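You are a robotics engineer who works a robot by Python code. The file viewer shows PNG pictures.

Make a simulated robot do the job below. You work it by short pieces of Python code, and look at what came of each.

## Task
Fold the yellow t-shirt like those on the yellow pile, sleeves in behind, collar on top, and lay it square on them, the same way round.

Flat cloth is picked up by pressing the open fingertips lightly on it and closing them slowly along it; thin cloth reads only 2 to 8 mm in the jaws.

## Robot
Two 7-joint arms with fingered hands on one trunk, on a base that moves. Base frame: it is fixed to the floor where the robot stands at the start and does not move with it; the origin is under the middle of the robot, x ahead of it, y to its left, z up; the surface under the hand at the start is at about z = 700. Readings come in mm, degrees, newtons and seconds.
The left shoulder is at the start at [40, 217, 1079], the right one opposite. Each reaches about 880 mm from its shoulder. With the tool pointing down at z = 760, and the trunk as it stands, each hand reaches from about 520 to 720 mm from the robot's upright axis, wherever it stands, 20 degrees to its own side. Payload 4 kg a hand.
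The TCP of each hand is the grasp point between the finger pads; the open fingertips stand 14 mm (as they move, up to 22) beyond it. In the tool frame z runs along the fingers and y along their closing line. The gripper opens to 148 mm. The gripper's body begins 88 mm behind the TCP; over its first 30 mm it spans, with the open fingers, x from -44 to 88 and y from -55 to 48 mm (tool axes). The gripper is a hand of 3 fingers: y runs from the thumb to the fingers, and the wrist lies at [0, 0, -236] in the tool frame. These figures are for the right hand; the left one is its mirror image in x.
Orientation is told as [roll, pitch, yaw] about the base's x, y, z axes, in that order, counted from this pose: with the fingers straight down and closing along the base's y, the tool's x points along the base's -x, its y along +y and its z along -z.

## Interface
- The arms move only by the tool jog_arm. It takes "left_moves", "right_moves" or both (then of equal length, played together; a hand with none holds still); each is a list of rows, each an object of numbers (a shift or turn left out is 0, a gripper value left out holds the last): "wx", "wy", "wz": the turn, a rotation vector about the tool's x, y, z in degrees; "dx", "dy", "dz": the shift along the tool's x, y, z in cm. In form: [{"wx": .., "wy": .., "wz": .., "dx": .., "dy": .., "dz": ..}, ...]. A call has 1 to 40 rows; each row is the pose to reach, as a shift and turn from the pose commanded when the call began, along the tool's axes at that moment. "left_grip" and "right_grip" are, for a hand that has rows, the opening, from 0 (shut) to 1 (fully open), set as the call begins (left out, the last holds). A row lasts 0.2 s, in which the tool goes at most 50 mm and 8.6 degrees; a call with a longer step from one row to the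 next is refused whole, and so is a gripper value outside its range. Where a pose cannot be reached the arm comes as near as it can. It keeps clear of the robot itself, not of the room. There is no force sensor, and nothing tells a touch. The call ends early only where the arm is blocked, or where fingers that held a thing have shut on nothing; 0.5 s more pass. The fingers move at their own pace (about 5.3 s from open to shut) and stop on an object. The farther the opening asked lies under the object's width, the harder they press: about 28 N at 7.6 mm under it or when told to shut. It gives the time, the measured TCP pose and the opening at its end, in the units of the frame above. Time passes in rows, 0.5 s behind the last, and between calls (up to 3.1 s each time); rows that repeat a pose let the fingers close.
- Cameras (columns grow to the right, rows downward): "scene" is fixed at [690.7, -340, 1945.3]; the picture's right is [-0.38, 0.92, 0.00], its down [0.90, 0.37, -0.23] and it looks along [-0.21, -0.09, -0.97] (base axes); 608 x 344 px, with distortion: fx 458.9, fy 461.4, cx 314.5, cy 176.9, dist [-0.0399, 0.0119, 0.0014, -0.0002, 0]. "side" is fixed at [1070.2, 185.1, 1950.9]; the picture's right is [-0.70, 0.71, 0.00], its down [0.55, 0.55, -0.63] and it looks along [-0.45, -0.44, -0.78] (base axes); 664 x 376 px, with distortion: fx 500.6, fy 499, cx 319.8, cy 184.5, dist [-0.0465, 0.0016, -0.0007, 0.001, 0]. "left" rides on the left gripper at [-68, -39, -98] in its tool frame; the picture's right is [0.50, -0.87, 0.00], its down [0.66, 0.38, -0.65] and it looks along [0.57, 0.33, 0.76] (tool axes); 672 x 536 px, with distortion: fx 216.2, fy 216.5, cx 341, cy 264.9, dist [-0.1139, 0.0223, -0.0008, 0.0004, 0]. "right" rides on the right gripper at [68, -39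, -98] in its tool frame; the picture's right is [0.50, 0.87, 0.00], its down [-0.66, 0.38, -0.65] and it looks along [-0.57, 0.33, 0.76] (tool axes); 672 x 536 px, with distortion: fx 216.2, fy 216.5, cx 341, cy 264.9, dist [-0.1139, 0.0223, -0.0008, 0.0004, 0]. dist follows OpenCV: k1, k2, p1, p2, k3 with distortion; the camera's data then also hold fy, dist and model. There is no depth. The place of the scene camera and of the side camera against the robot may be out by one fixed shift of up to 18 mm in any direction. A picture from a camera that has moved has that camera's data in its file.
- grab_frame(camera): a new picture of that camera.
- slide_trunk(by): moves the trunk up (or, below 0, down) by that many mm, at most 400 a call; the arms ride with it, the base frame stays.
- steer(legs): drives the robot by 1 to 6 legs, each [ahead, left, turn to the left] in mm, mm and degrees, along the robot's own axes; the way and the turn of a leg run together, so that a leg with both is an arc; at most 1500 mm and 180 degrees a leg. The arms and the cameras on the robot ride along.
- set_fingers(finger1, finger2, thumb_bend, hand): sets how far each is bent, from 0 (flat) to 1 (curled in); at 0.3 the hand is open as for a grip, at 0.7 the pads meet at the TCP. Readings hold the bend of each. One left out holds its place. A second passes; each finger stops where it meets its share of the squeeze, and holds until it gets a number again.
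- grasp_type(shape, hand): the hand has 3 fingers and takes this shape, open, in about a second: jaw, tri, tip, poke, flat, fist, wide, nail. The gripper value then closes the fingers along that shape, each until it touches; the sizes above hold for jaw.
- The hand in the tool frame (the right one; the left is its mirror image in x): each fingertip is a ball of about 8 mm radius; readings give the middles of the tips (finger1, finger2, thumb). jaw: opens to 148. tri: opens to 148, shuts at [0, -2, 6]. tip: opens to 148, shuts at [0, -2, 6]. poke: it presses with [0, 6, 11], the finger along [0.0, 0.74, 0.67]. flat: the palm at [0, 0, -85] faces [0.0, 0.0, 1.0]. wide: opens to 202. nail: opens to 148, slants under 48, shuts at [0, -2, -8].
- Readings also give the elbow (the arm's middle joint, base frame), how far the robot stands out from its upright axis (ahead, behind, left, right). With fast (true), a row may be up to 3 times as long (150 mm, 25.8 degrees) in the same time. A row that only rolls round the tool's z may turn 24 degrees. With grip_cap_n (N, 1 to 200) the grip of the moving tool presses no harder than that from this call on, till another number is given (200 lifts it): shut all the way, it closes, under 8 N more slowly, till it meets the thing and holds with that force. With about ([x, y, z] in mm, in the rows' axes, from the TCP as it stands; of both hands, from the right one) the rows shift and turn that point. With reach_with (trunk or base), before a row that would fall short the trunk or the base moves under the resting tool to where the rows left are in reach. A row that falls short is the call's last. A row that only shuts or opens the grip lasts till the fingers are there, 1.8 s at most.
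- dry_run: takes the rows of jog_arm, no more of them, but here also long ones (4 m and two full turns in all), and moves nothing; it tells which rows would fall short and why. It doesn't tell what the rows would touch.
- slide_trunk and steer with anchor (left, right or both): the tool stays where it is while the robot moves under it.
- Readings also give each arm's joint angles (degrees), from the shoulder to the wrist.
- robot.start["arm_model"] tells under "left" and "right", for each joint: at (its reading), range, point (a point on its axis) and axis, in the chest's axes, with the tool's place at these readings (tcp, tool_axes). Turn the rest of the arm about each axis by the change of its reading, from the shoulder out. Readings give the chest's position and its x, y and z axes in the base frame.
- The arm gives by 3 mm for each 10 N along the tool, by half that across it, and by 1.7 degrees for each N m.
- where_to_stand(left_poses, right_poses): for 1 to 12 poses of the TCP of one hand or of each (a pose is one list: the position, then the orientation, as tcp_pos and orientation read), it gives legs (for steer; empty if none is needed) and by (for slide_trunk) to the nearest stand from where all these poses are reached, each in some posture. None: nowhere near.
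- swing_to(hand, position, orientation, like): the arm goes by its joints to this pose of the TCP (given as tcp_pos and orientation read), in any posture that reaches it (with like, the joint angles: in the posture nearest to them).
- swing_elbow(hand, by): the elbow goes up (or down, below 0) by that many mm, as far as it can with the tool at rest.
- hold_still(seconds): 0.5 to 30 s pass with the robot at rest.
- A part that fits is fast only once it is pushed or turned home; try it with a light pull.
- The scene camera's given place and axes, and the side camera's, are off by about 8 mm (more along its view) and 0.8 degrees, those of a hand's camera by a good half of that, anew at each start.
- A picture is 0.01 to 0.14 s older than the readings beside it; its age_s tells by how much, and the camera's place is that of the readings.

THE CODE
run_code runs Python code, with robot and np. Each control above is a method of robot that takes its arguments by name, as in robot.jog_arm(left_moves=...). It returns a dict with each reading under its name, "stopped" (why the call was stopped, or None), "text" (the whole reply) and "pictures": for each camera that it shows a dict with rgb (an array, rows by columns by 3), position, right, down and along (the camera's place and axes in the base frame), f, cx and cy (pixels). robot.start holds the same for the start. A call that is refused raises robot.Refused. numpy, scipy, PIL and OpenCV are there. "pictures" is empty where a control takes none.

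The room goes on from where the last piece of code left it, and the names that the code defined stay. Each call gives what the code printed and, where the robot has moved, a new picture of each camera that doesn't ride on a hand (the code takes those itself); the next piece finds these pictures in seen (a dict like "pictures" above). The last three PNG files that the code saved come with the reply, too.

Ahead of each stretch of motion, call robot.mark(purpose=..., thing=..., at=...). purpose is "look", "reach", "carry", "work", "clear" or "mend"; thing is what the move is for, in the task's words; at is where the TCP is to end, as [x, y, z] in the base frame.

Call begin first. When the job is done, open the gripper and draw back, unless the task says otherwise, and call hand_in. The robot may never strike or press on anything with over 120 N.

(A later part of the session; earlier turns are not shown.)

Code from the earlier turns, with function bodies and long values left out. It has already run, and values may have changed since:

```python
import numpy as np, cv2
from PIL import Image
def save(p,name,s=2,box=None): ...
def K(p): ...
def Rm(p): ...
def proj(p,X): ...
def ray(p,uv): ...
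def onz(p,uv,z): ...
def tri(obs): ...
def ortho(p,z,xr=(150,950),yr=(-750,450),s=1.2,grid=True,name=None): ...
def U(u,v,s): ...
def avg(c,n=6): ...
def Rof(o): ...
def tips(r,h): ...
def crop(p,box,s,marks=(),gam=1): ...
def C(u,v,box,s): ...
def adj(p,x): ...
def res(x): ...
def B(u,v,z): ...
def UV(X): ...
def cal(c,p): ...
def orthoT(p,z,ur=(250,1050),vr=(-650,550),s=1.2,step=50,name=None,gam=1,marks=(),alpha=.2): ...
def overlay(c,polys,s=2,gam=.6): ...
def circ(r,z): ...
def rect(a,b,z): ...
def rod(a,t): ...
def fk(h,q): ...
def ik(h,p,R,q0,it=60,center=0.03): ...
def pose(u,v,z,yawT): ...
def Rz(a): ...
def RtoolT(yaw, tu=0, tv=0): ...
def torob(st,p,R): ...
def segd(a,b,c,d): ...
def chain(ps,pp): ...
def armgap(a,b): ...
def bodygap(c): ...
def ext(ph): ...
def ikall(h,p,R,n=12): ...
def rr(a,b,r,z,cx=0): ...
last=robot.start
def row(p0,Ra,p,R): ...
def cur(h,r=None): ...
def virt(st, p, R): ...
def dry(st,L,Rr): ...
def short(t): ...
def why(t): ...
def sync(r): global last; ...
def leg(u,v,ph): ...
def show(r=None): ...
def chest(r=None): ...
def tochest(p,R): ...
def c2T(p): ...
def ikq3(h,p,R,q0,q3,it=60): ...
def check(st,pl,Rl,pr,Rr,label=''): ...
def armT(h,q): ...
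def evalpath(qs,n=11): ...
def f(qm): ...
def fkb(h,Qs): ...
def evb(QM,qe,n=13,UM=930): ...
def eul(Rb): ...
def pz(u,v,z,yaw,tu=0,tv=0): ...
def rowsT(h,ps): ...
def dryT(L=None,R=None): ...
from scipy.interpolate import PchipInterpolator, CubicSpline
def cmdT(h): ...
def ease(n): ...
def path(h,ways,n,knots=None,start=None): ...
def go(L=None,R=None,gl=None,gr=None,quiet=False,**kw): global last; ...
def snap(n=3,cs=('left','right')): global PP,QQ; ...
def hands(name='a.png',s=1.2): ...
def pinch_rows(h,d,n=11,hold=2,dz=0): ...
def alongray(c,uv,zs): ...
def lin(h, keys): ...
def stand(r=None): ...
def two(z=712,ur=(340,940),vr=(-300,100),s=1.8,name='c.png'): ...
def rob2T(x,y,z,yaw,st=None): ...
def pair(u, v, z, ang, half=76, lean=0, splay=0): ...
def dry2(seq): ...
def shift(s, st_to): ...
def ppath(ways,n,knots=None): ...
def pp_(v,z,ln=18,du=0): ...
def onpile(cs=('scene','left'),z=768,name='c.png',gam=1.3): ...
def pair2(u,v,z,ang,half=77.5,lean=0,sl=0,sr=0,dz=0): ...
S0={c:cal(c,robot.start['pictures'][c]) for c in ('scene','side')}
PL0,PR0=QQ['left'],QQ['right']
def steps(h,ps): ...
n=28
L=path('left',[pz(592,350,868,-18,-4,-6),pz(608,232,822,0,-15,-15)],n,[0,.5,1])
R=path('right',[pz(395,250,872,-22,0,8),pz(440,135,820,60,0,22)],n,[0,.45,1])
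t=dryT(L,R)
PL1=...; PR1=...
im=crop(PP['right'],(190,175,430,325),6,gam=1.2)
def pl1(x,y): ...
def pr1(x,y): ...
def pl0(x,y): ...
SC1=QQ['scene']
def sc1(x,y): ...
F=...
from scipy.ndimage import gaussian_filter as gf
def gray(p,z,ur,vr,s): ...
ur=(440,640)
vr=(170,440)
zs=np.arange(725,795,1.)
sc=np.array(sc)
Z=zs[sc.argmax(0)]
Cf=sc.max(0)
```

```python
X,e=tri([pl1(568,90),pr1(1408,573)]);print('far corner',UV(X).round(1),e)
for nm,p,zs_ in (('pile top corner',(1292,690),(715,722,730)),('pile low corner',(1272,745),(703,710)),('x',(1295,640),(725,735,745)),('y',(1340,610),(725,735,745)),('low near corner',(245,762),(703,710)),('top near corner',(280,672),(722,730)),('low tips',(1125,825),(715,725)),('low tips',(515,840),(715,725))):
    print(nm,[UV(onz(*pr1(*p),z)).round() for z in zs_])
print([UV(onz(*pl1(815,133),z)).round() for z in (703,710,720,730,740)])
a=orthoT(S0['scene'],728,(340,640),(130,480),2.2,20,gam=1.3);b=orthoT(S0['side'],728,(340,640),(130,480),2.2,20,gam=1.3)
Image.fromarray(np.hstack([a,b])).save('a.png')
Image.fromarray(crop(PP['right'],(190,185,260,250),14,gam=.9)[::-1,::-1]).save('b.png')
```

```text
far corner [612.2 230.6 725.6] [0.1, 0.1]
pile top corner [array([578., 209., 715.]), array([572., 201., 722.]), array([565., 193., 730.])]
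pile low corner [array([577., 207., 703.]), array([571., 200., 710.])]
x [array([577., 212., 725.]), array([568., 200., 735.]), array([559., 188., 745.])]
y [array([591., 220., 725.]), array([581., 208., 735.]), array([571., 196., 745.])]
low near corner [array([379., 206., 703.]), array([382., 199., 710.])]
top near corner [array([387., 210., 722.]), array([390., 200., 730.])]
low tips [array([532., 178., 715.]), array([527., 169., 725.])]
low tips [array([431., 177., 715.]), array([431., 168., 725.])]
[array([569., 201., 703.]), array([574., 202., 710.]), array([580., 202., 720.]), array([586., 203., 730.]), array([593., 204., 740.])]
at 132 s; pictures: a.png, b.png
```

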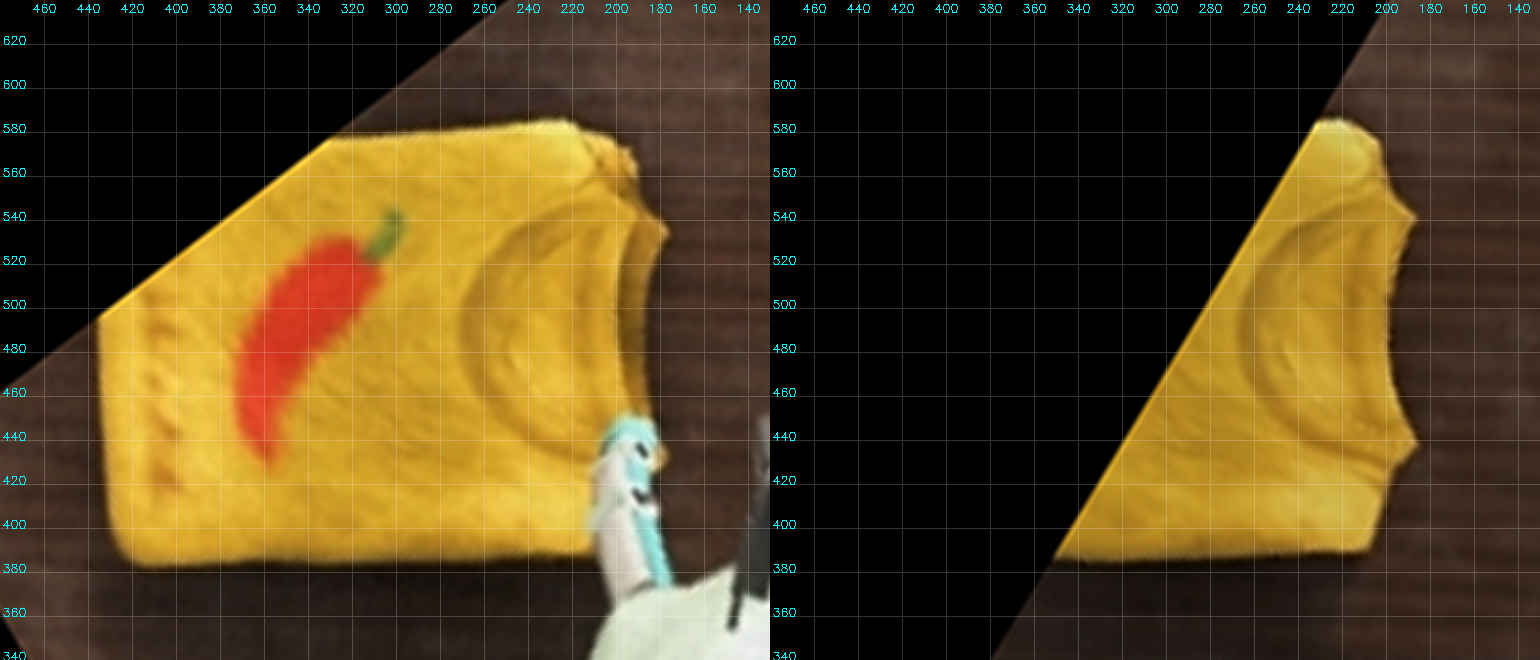

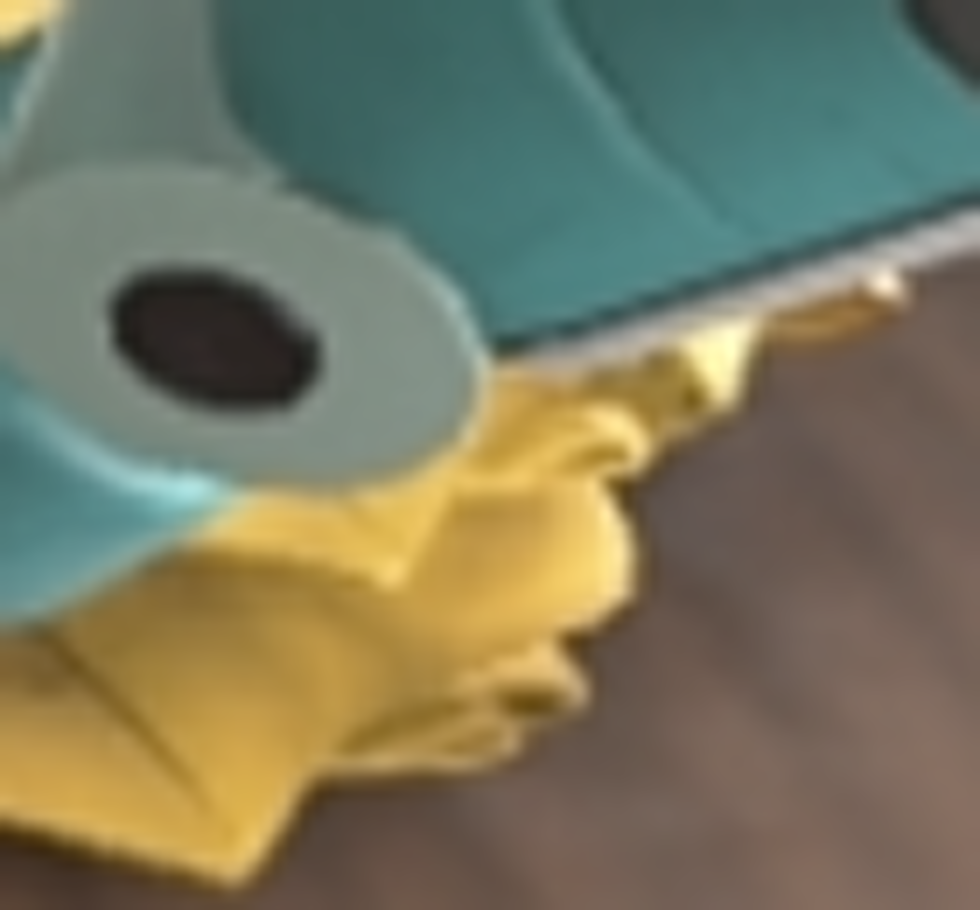

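```python
pT,RTl=cur('left',last)
def totool(X): return RTl.T@(X-pT)
c0=totool(PL1['position'])
for nm,px,off in (('small',(873/2,447/2),-9),('big',(1042/2,497/2),-11),('tip',(833/2,440/2),0)):
    d=RTl.T@ray(PL1,px); t=(off-c0[0])/d[0]; print(nm,(c0+t*d).round(1))
def tipsT(o,p,R,h='left'):
    r=8+.5*o; sx=-1 if h=='left' else 1
    T=np.array([[sx*.866*r,.5*r,6],[-sx*.866*r,.5*r,6],[0,-r,6]]); return p+T@R.T
def pose_for(o,R,X,i=0,h='left'):
    return (np.array(X,float)-tipsT(o,np.zeros(3),R,h)[i],R)
for o in (90,105,120):
  for tu,tv,yaw in ((-28,-20,0),(-33,-25,0),(-30,-25,10),(-38,-28,0),(-35,-30,10)):
    R=RtoolT(yaw,tu,tv);a=pose_for(o,R,(626,252,714));b=pose_for(o,R,(602,252,716))
    print(o,tu,tv,yaw,a[0].round(),tipsT(o,*b).round().tolist(),dryT([(a[0]+[0,0,40],R),a,b])[:90])
```

```text
small [ -9.  -49.8 -16.5]
big [-11.  -66.4 -46.9]
tip [  0.  -44.    5.5]
90 -28 -20 0 [592. 229. 749.] [[602.0, 252.0, 716.0], [521.0, 252.0, 759.0], [574.0, 177.0, 762.0]] left row 2  row 2: the arm is stretched short by 42.0 mm and 0.0 degrees another posture o
90 -33 -25 0 [597. 231. 753.] [[602.0, 252.0, 716.0], [525.0, 252.0, 766.0], [582.0, 180.0, 769.0]] left row 1, 2, 3  row 1: the arm is stretched short by 9.0 mm and 6.0 degrees the last pos
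90 -30 -25 10 [601. 224. 751.] [[602.0, 252.0, 716.0], [527.0, 238.0, 767.0], [593.0, 174.0, 763.0]] left row 1, 2  row 1: the arm is stretched short by 8.0 mm and 6.0 degrees another posture
90 -38 -28 0 [601. 231. 756.] [[602.0, 252.0, 716.0], [530.0, 252.0, 773.0], [589.0, 182.0, 774.0]] left row 1, 2, 3  row 1: the arm is stretched short by 13.0 mm and 13.0 degrees the last p
90 -35 -30 10 [605. 225. 755.] [[602.0, 252.0, 716.0], [533.0, 238.0, 774.0], [601.0, 177.0, 769.0]] left row 1, 2, 3  row 1: the arm is stretched short by 12.0 mm and 12.0 degrees the last p
105 -28 -20 0 [587. 226. 753.] [[602.0, 252.0, 716.0], [509.0, 252.0, 765.0], [570.0, 167.0, 768.0]] left row 2  row 2: the arm is stretched short by 26.0 mm and 0.0 degrees another posture o
105 -33 -25 0 [592. 227. 758.] [[602.0, 252.0, 716.0], [514.0, 252.0, 773.0], [579.0, 170.0, 777.0]] left row 1, 2  row 1: the arm is stretched short by 5.0 mm and 4.0 degrees another posture
105 -30 -25 10 [597. 219. 756.] [[602.0, 252.0, 716.0], [516.0, 236.0, 774.0], [592.0, 163.0, 770.0]] left row 1, 2  row 1: the arm is stretched short by 6.0 mm and 4.0 degrees another posture
105 -38 -28 0 [597. 228. 762.] [[602.0, 252.0, 716.0], [519.0, 252.0, 781.0], [587.0, 172.0, 782.0]] left row 1, 2, 3  row 1: the arm is stretched short by 11.0 mm and 12.0 degrees the last p
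105 -35 -30 10 [602. 221. 761.] [[602.0, 252.0, 716.0], [523.0, 236.0, 783.0], [601.0, 167.0, 777.0]] left row 1, 2, 3  row 1: the arm is stretched short by 10.0 mm and 11.0 degrees the last p
120 -28 -20 0 [582. 222. 757.] [[602.0, 252.0, 716.0], [498.0, 252.0, 771.0], [566.0, 156.0, 774.0]] left row 2  row 2: the arm is stretched short by 10.0 mm and 0.0 degrees another posture o
120 -33 -25 0 [587. 224. 763.] [[602.0, 252.0, 716.0], [503.0, 252.0, 780.0], [576.0, 160.0, 784.0]] left row 1, 2  row 1: the arm is stretched short by 4.0 mm and 3.0 degrees another posture
120 -30 -25 10 [593. 215. 761.] [[602.0, 252.0, 716.0], [506.0, 233.0, 781.0], [591.0, 152.0, 777.0]] left row 2  row 2: the arm is stretched short by 38.0 mm and 2.0 degrees another posture o
120 -38 -28 0 [593. 225. 767.] [[602.0, 252.0, 716.0], [509.0, 252.0, 789.0], [585.0, 162.0, 790.0]] left row 1, 2, 3  row 1: the arm is stretched short by 9.0 mm and 10.0 degrees the last po
120 -35 -30 10 [599. 217. 766.] [[602.0, 252.0, 716.0], [513.0, 234.0, 791.0], [601.0, 156.0, 784.0]] left row 1, 2, 3  row 1: the arm is stretched short by 8.0 mm and 10.0 degrees the last po
at 132 s; pictures: scene, side
```

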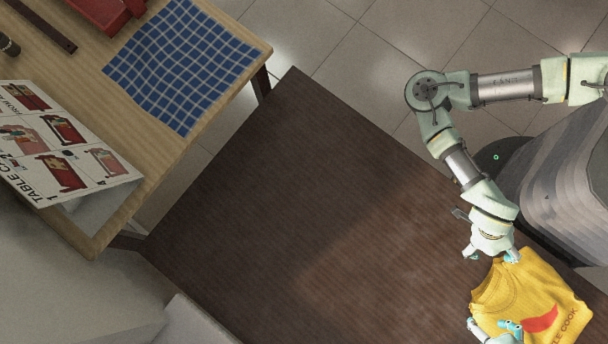

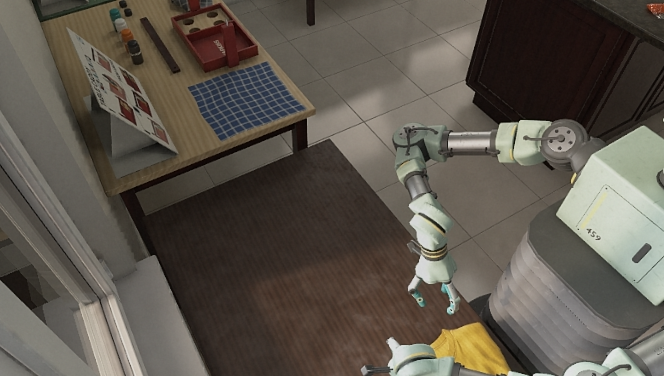

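```python
for tu,tv in ((-24,-22),(-24,-26),(-22,-24)):
    R=RtoolT(0,tu,tv);a=pose_for(115,R,(626,252,718))
    L=path('left',[(a[0]+[8,0,35],R),a],13,[0,.55,1])
    t=dryT(L);print(tu,tv,a[0].round(),tipsT(115,*a).round().tolist(),t[:100])
    if 'every' in t: break
if 'every' in t:
    Rs=R
    robot.mark(purpose='mend',thing="yellow t-shirt's far shoulder: reach to lift it",at=B(*a[0]).tolist())
    go(L,None,gl=115/148)
    print(UV(tips(last,'left')[0]).round(1),UV(tips(last,'left')[1]).round(1),UV(tips(last,'left')[2]).round(1))
    snap(6,('left','right'));PL2=QQ['left']
    save(PP['left'],'a.png',2);Image.fromarray(crop(PP['right'],(130,150,430,325),5,gam=1.1)[::-1,::-1]).save('b.png')
```

```text
-24 -22 [581. 224. 757.] [[626.0, 252.0, 718.0], [522.0, 252.0, 764.0], [589.0, 161.0, 775.0]] every row is in reach
t 135.4 stopped None stand (66.0, 301.0, 0.4, 1149.2)
  left uv [581.1 222.4 757.5] err [-0.3 -1.5  0.1] ori [-21.9, 24.1, -15.7] open 111.3 q [73, -4, -95, 37, -93, 94, -79] elbow [ 450.  469. 1040.]
     tips [[-55.7, 31.5, 5.9], [56.3, 33.4, 5.9], [0.0, -65.8, 5.6]] z [719.  764.1 775.2] bend [0.39, 0.39, 0.4]
  right uv [440.2 134.4 819.6] err [ 0.2 -0.6 -0.4] ori [11.4, -18.9, 42.8] open 65.3 q [49, 54, -60, 127, 106, -95, -56] elbow [ 298. -192. 1007.]
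     tips [[35.4, 20.1, 5.4], [-35.2, 20.5, 5.7], [0.3, -39.8, 5.8]] z [806.9 829.5 806.7] bend [0.53, 0.53, 0.52]
[625.1 249.2 719. ] [522.5 251.5 764.1] [588.7 159.2 775.2]
at 139 s; pictures: scene, side, a.png, b.png
```

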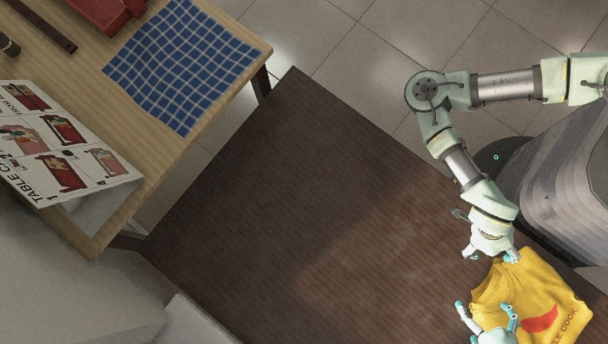

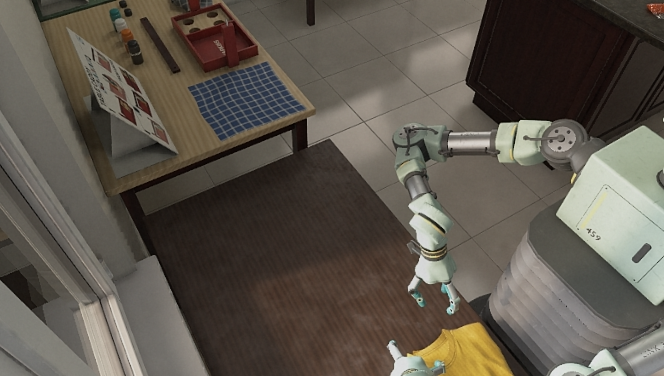

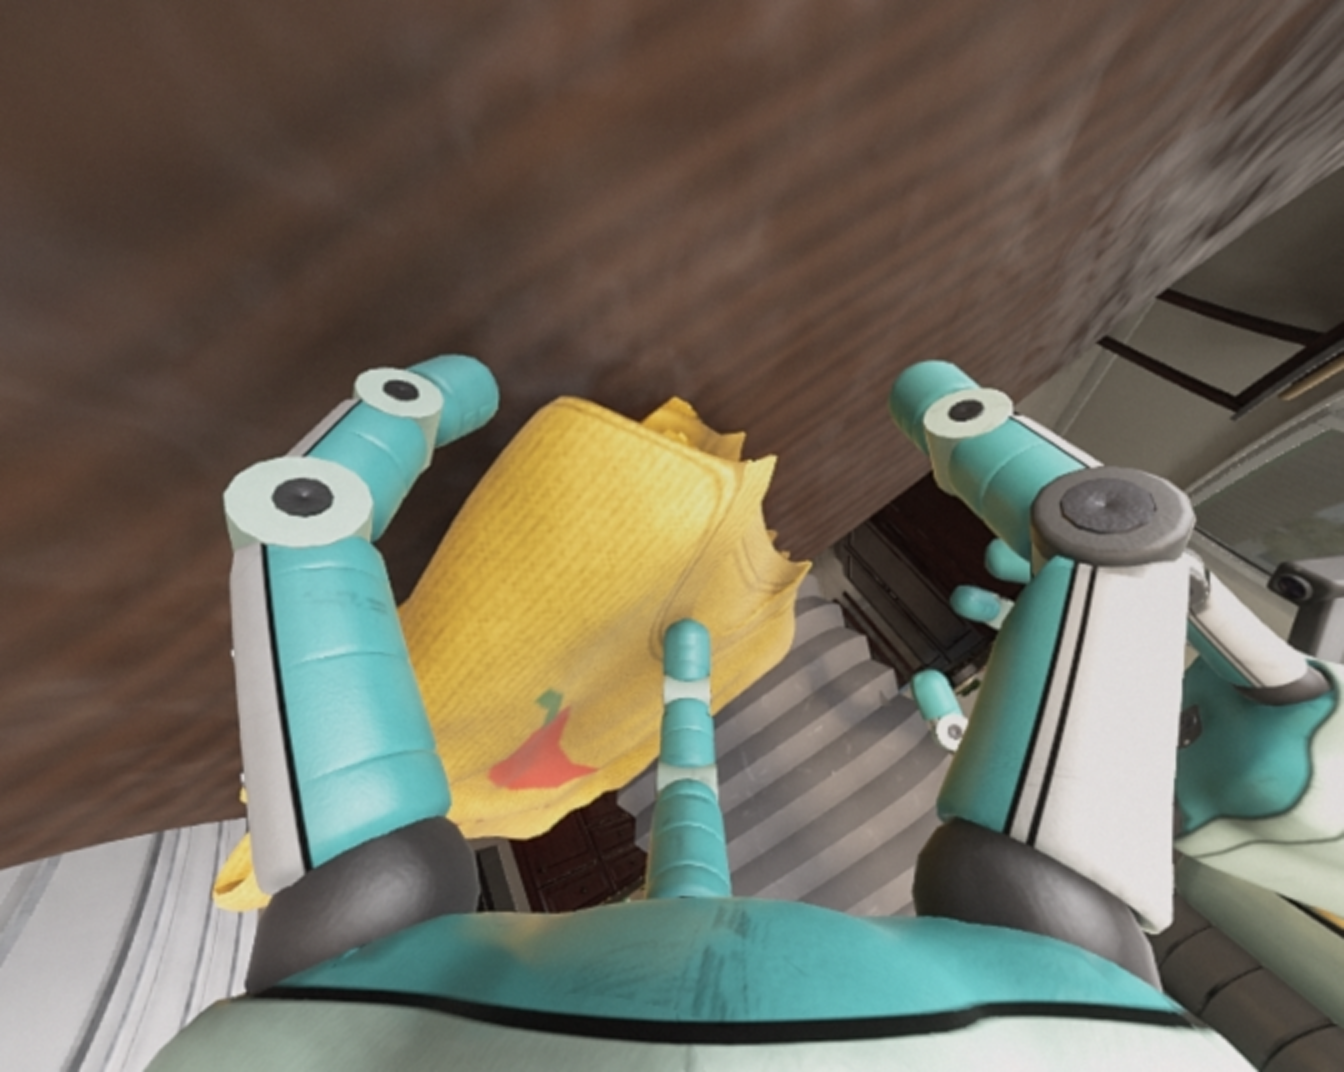

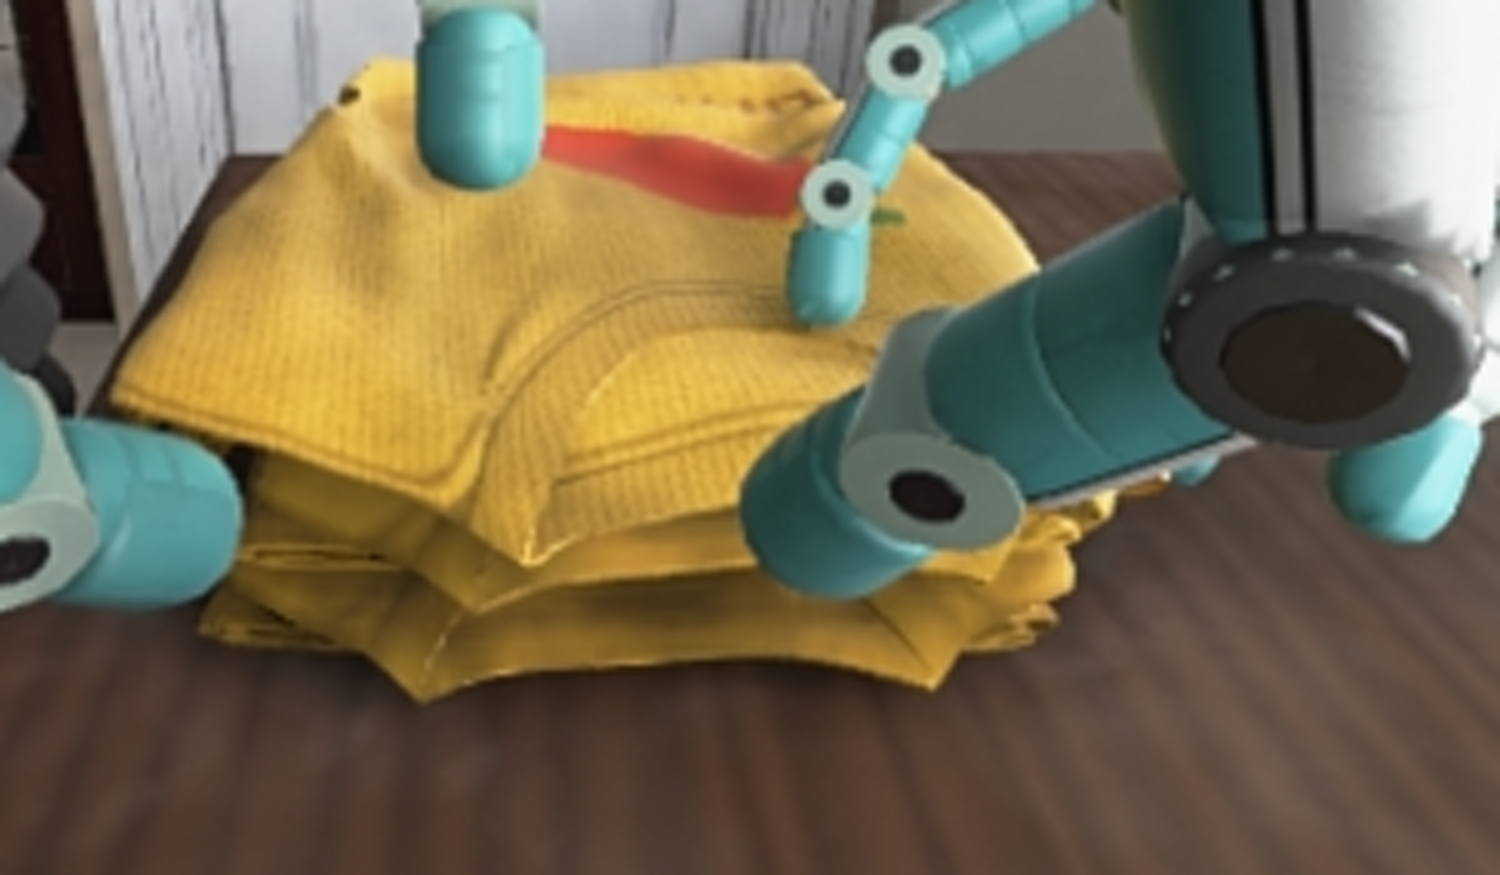

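```python
X,e=tri([pl1(568,90),pr1(1408,573),(PL2,(565/2,398/2))]);print('far corner',UV(X).round(1),e)
print([UV(onz(PL2,(495/2,455/2),z)).round() for z in (720,726,732)])
ki=[0,2,4,6,8,10,13,16,20.5,24]
KX=np.array([(626,252,718),(616,252,718),(607,252,722),(602,252,732),(600,252,744),(598,252,752),(595,251,755),(590,251,757),(577,251,760),(577,251,760)],float)
fx_=PchipInterpolator(ki,KX)
L=[]
for i in range(1,24):
    o=max(0,115-5.6*i);tu=np.interp(i,[9,16],[-24,-15]);tv=np.interp(i,[9,19],[-22,-16])
    L.append(pose_for(o,RtoolT(0,tu,tv),fx_(i)))
    if i%3==0: print(i,round(o),L[-1][0].round(),tipsT(o,*L[-1]).round().tolist())
t=dryT(L);print(t)
if 'every' in t:
    robot.mark(purpose='mend',thing="yellow t-shirt's far shoulder: pinch it",at=B(*L[-1][0]).tolist())
    go(L,None,gl=0)
    snap(6,('left','right'));PL3=QQ['left']
    save(PP['left'],'a.png',2);Image.fromarray(crop(PP['right'],(130,150,430,325),5,gam=1.1)[::-1,::-1]).save('b.png')
```

```text
far corner [612.4 230.6 725.3] [0.2, 0.3, 0.4]
[array([608., 257., 720.]), array([612., 255., 726.]), array([617., 253., 732.])]
3 98 [573. 228. 754.] [[611.0, 252.0, 719.0], [521.0, 252.0, 760.0], [579.0, 173.0, 769.0]]
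6 81 [569. 232. 763.] [[602.0, 252.0, 732.0], [525.0, 252.0, 766.0], [575.0, 184.0, 774.0]]
9 65 [572. 236. 775.] [[599.0, 252.0, 749.0], [535.0, 252.0, 777.0], [576.0, 196.0, 784.0]]
12 48 [574. 238. 774.] [[596.0, 251.0, 754.0], [544.0, 251.0, 773.0], [576.0, 206.0, 779.0]]
15 31 [575. 242. 771.] [[592.0, 251.0, 756.0], [553.0, 251.0, 768.0], [576.0, 218.0, 773.0]]
18 14 [573. 245. 770.] [[583.0, 251.0, 759.0], [558.0, 251.0, 765.0], [572.0, 229.0, 768.0]]
21 0 [572. 249. 768.] [[577.0, 251.0, 760.0], [564.0, 251.0, 764.0], [571.0, 239.0, 765.0]]
every row is in reach
t 144.6 stopped None stand (65.9, 301.2, 0.4, 1149.2)
  left uv [572.4 247.4 768.8] err [ 0.3 -1.4  0.4] ori [-16.1, 14.9, -15.4] open 0.0 q [76, 5, -97, 62, -101, 84, -60] elbow [ 459.  527. 1060.]
     tips [[-8.0, 4.4, 7.7], [8.8, 4.4, 6.7], [0.3, -9.2, 6.8]] z [758.4 763.7 765. ] bend [0.68, 0.68, 0.7]
  right uv [440.2 134.5 819.6] err [ 0.2 -0.5 -0.4] ori [11.4, -18.9, 42.8] open 65.3 q [49, 54, -60, 127, 106, -95, -56] elbow [ 298. -192. 1007.]
     tips [[35.4, 20.1, 5.4], [-35.2, 20.5, 5.7], [0.3, -39.8, 5.8]] z [806.9 829.5 806.7] bend [0.53, 0.53, 0.52]
at 145 s; pictures: scene, side, a.png, b.png
```

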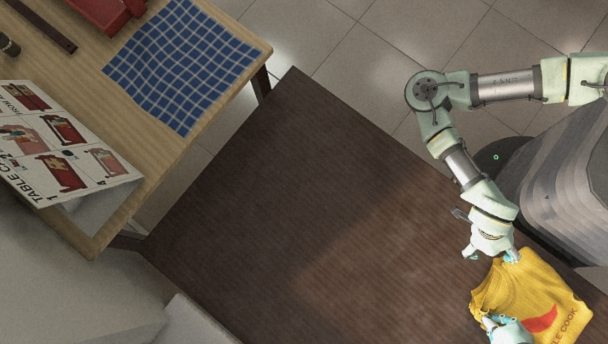

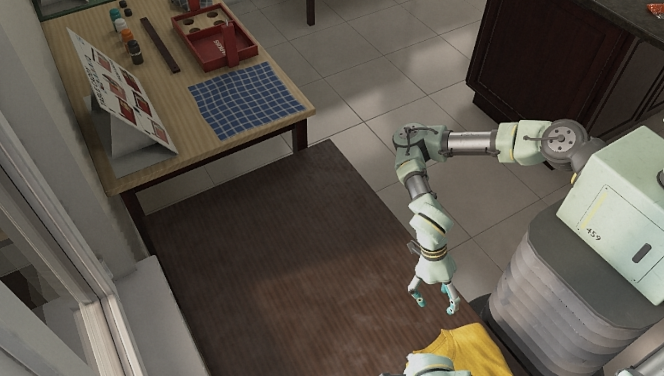

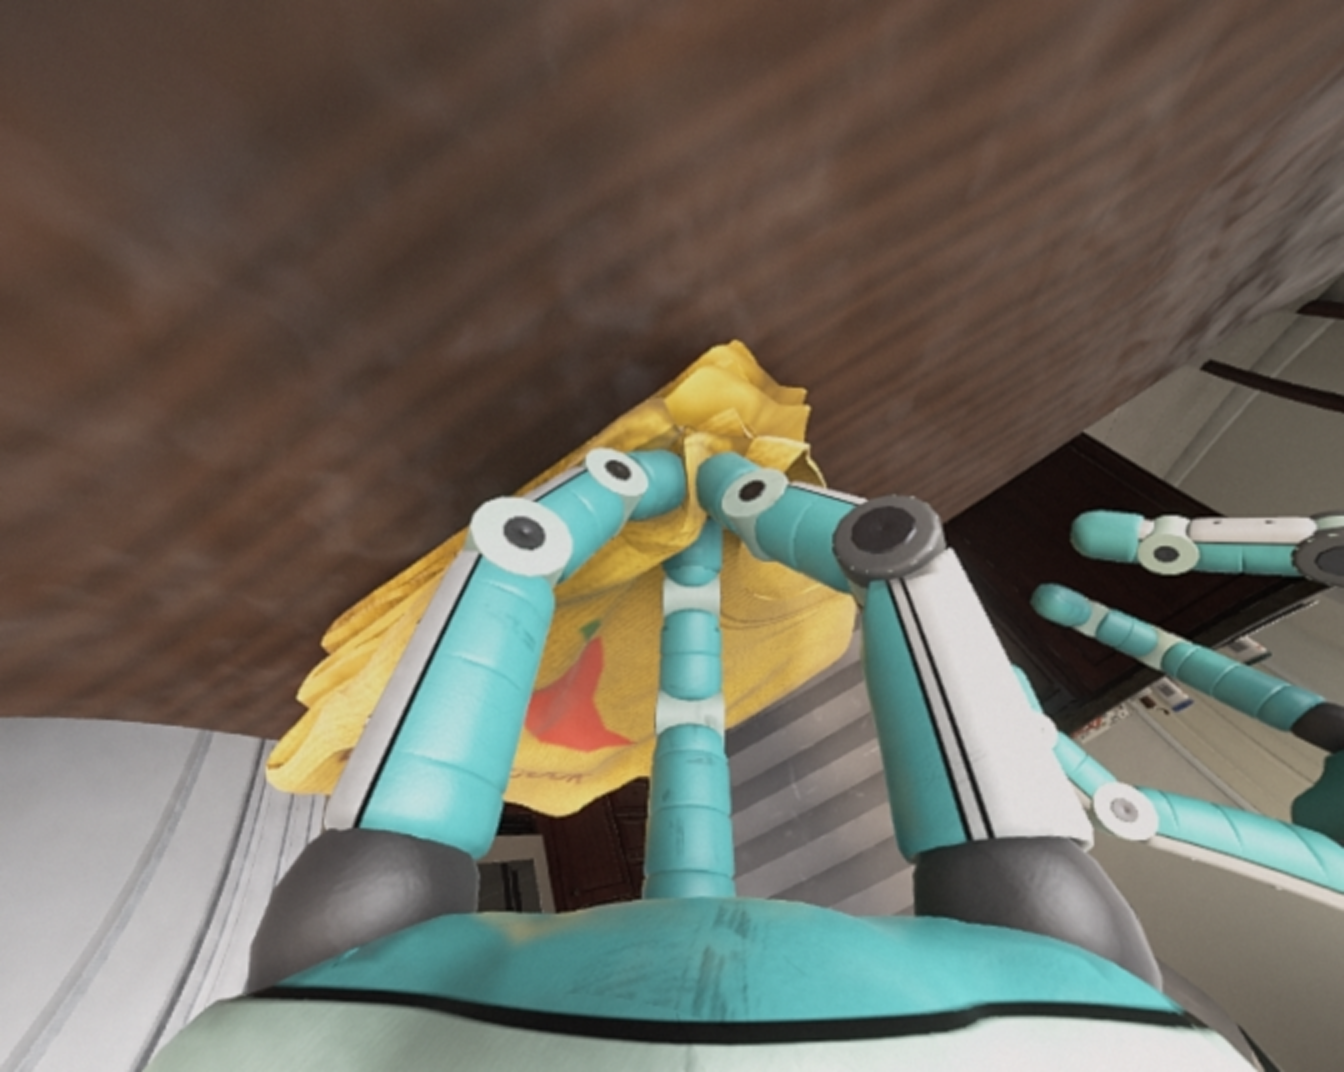

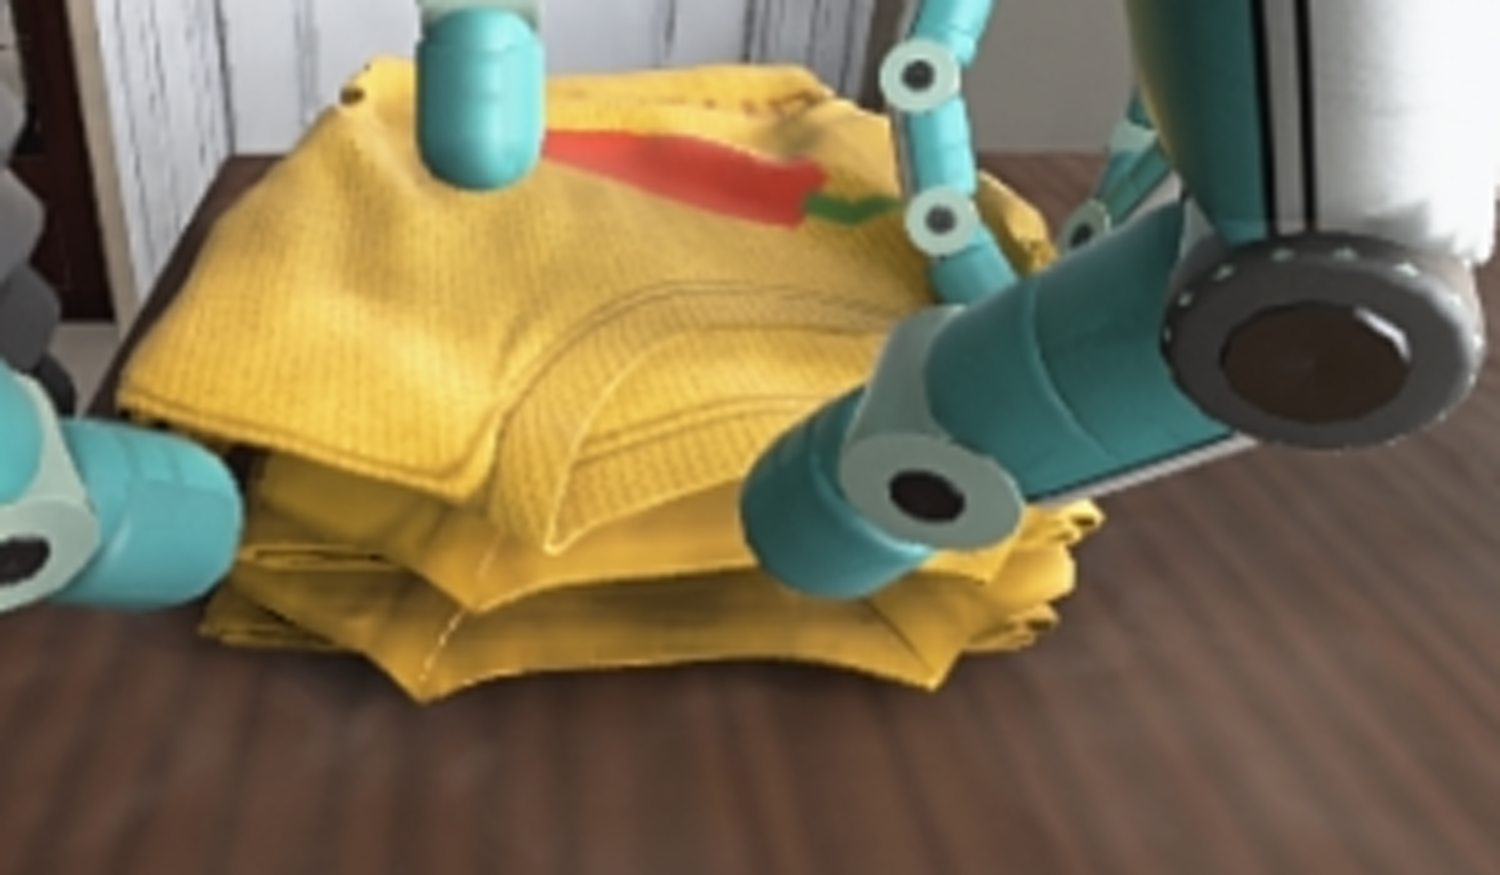

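```python
Image.fromarray(crop(PP['left'],(250,160,440,320),7,gam=1.5)).save('a.png')
```

```text
at 145 s; pictures: a.png
```

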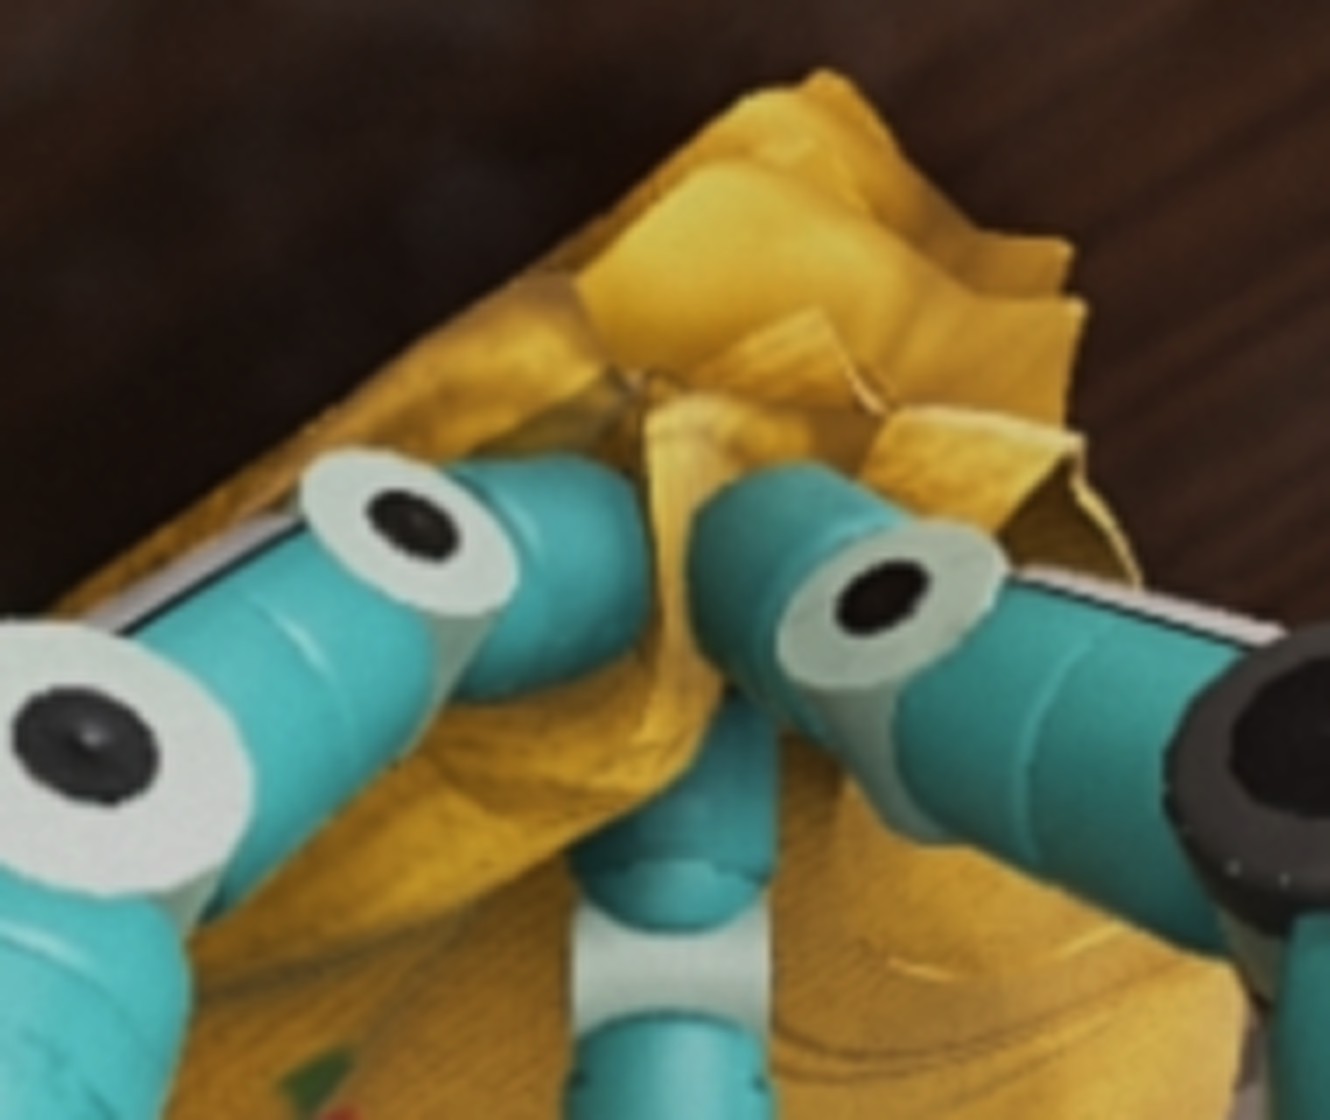

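```python
FOOT=np.array([481,337,768.]);NN=np.array([.709,-.705,0])
def page(a,r=125): a=np.radians(a); return FOOT+r*(np.cos(a)*NN+np.sin(a)*np.array([0,0,1]))
L=path('left',[(page(25),RtoolT(0,-11,-17)),(page(55,123),RtoolT(0,-4,-20))],12,[0,.47,1])
t=dryT(L);print(t,L[-1][0])
if 'every' in t:
    robot.mark(purpose='mend',thing="yellow t-shirt's far shoulder: lift it to uncover the sleeves",at=B(*page(110)).tolist())
    go(L,None)
    snap(6,('left','right','scene'));PL4,PR4=QQ['left'],QQ['right']
    save(PP['left'],'a.png',2);Image.fromarray(crop(PP['right'],(130,150,450,400),4,gam=1.1)[::-1,::-1]).save('b.png')
    Image.fromarray(crop(PP['scene'],(455,235,605,344),8,gam=1.2)).save('c.png')
```

```text
every row is in reach [531.01988028 287.26231932 868.75570145]
t 147.5 stopped None stand (65.7, 301.8, 0.4, 1149.3)
  left uv [531.2 285.8 868.5] err [ 0.2 -1.4 -0.3] ori [-20.0, 4.4, -15.6] open 0.0 q [84, 22, -92, 99, -111, 81, -38] elbow [ 451.  630. 1110.]
     tips [[-7.9, 4.8, 8.7], [8.8, 4.4, 6.7], [0.3, -9.2, 6.8]] z [858.1 861.4 865.3] bend [0.68, 0.69, 0.7]
  right uv [440.2 134.5 819.6] err [ 0.2 -0.5 -0.4] ori [11.5, -18.9, 42.8] open 65.3 q [49, 54, -60, 127, 106, -95, -56] elbow [ 297. -192. 1007.]
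     tips [[35.4, 20.1, 5.4], [-35.2, 20.5, 5.7], [0.3, -39.8, 5.8]] z [806.9 829.6 806.6] bend [0.53, 0.53, 0.52]
at 148 s; pictures: scene, side, a.png, b.png, c.png
```

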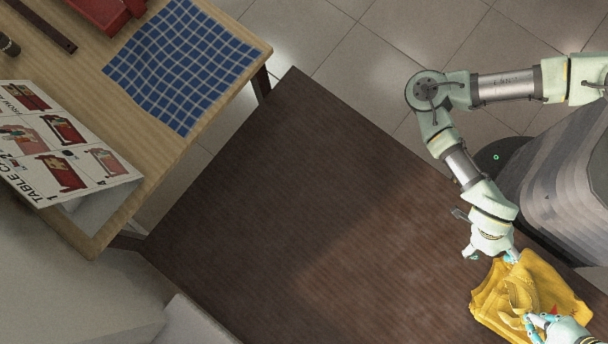

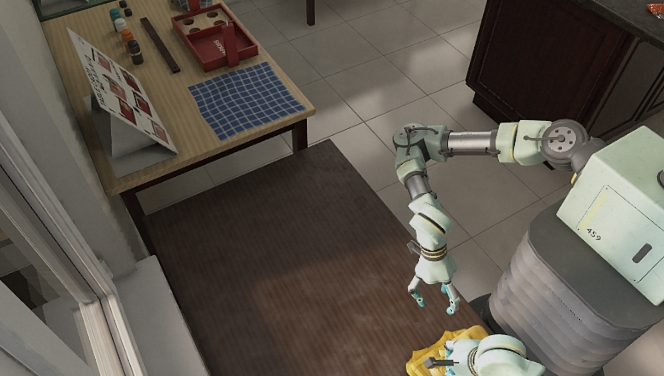

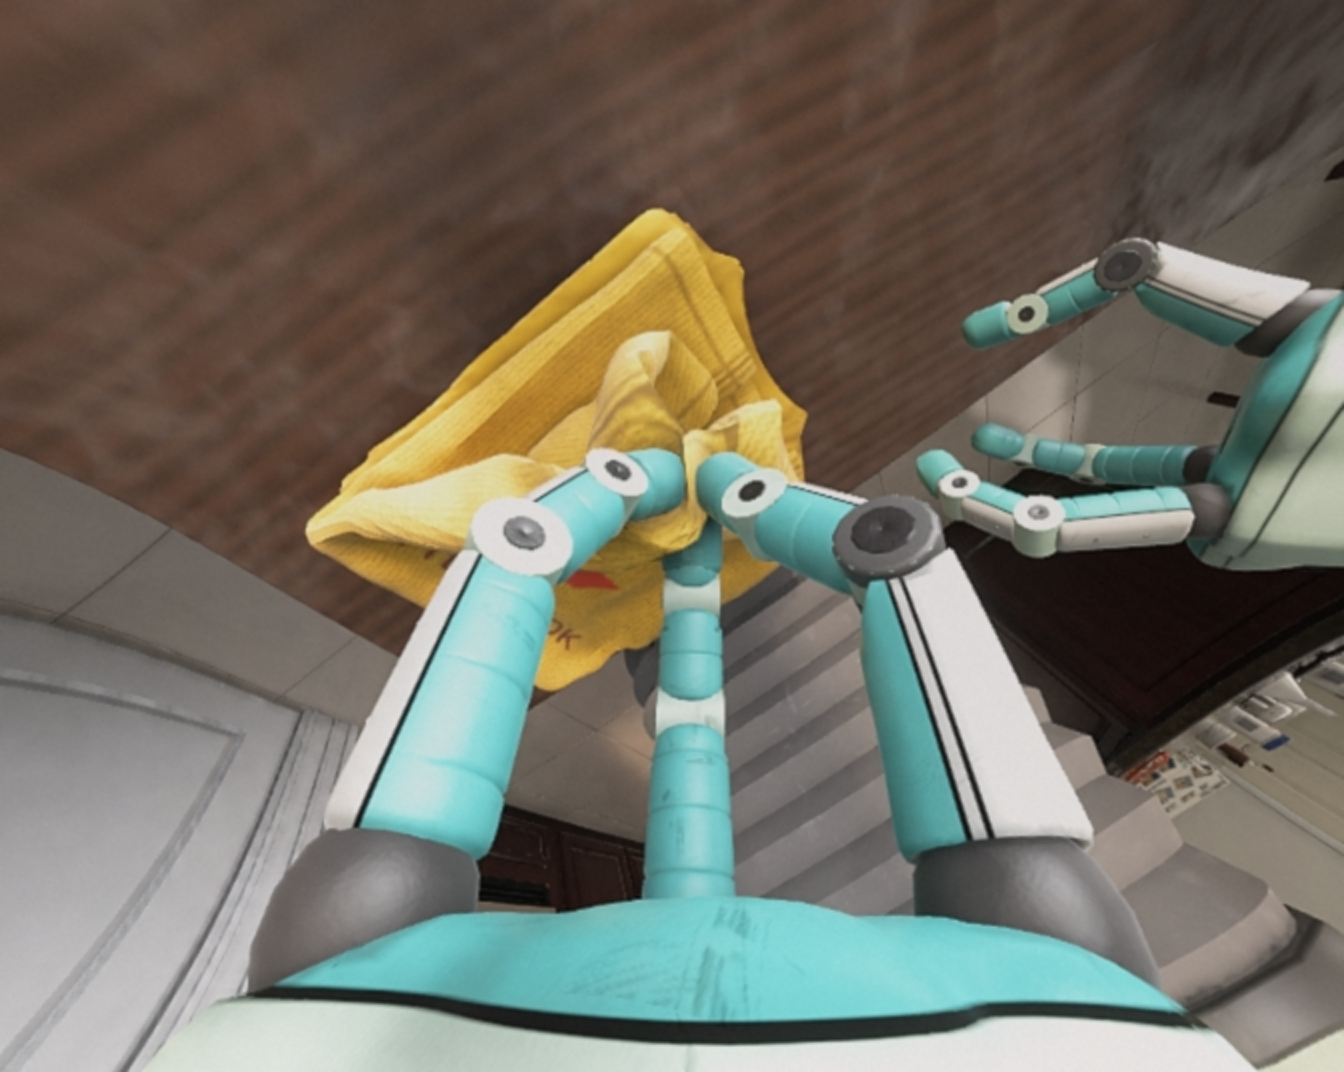

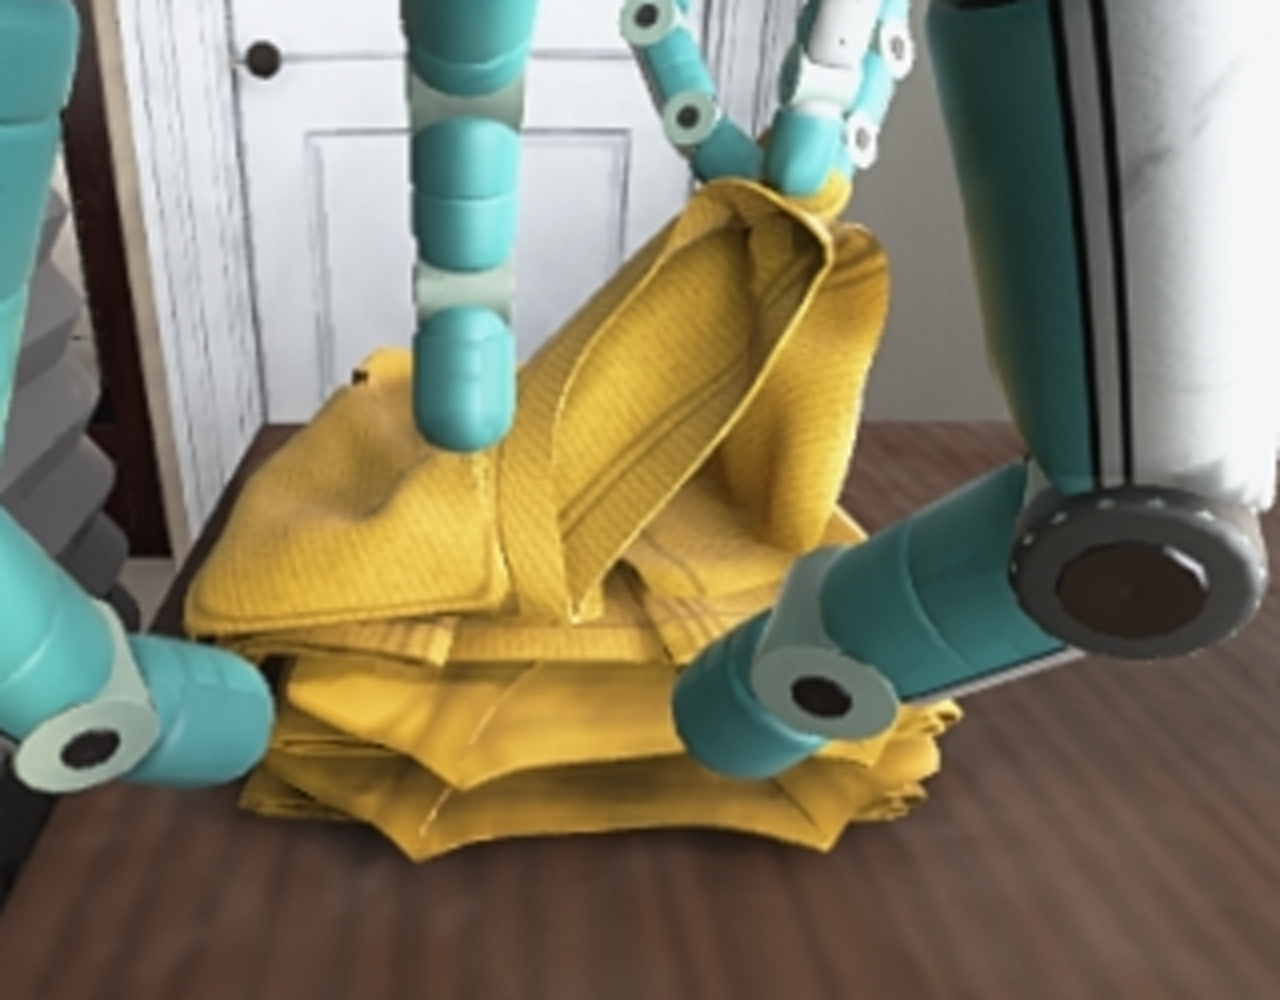

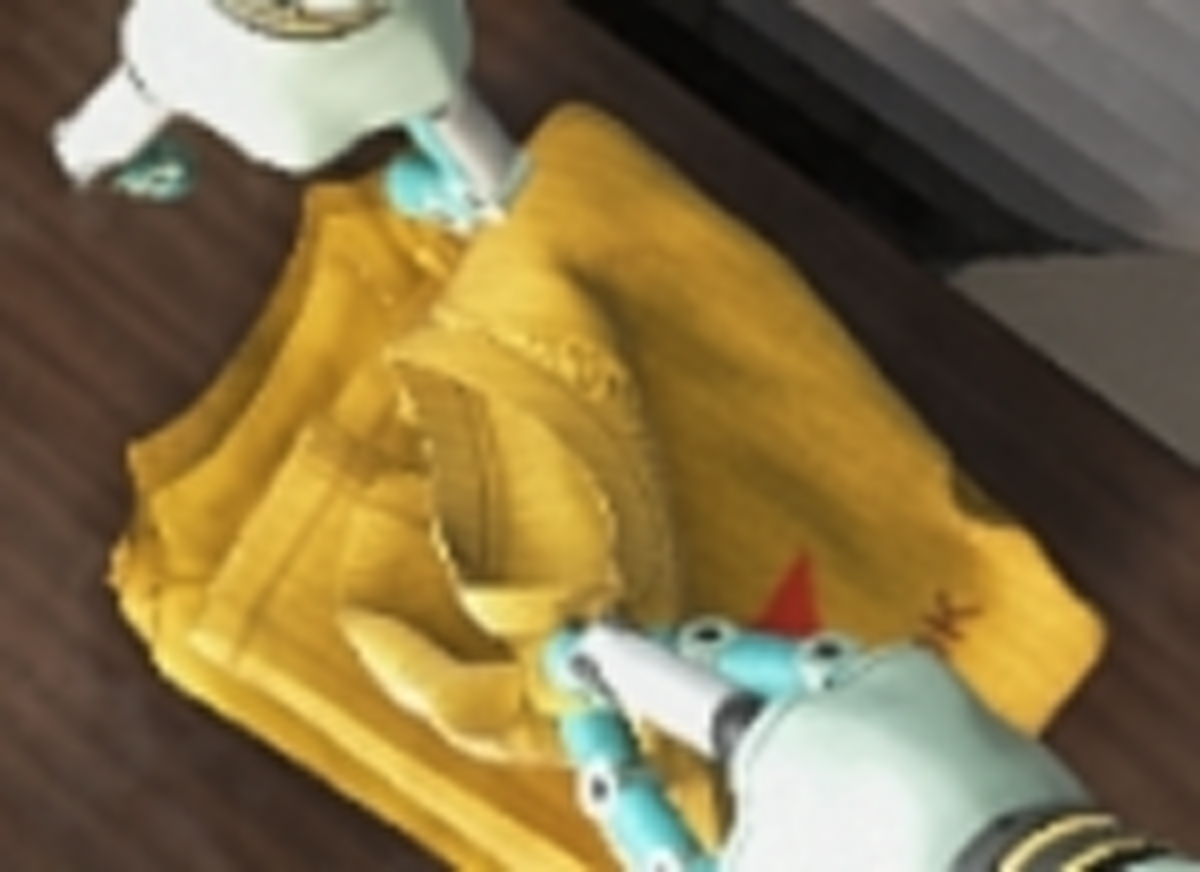

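```python
snap(12,('left','right','scene'));PL4,PR4=QQ['left'],QQ['right']
Image.fromarray(crop(PP['right'],(225,200,415,300),8,gam=1.0)[::-1,::-1]).save('a.png')
Image.fromarray(crop(PP['left'],(230,95,410,255),8,gam=1.3)).save('b.png')
a=orthoT(QQ['scene'],748,(340,640),(150,450),2.5,20,gam=1.3,alpha=.12);b=orthoT(QQ['left'],748,(340,640),(150,450),2.5,20,gam=1.3,alpha=.12)
Image.fromarray(np.hstack([a,b])).save('c.png')
```

```text
at 148 s; pictures: a.png, b.png, c.png
```

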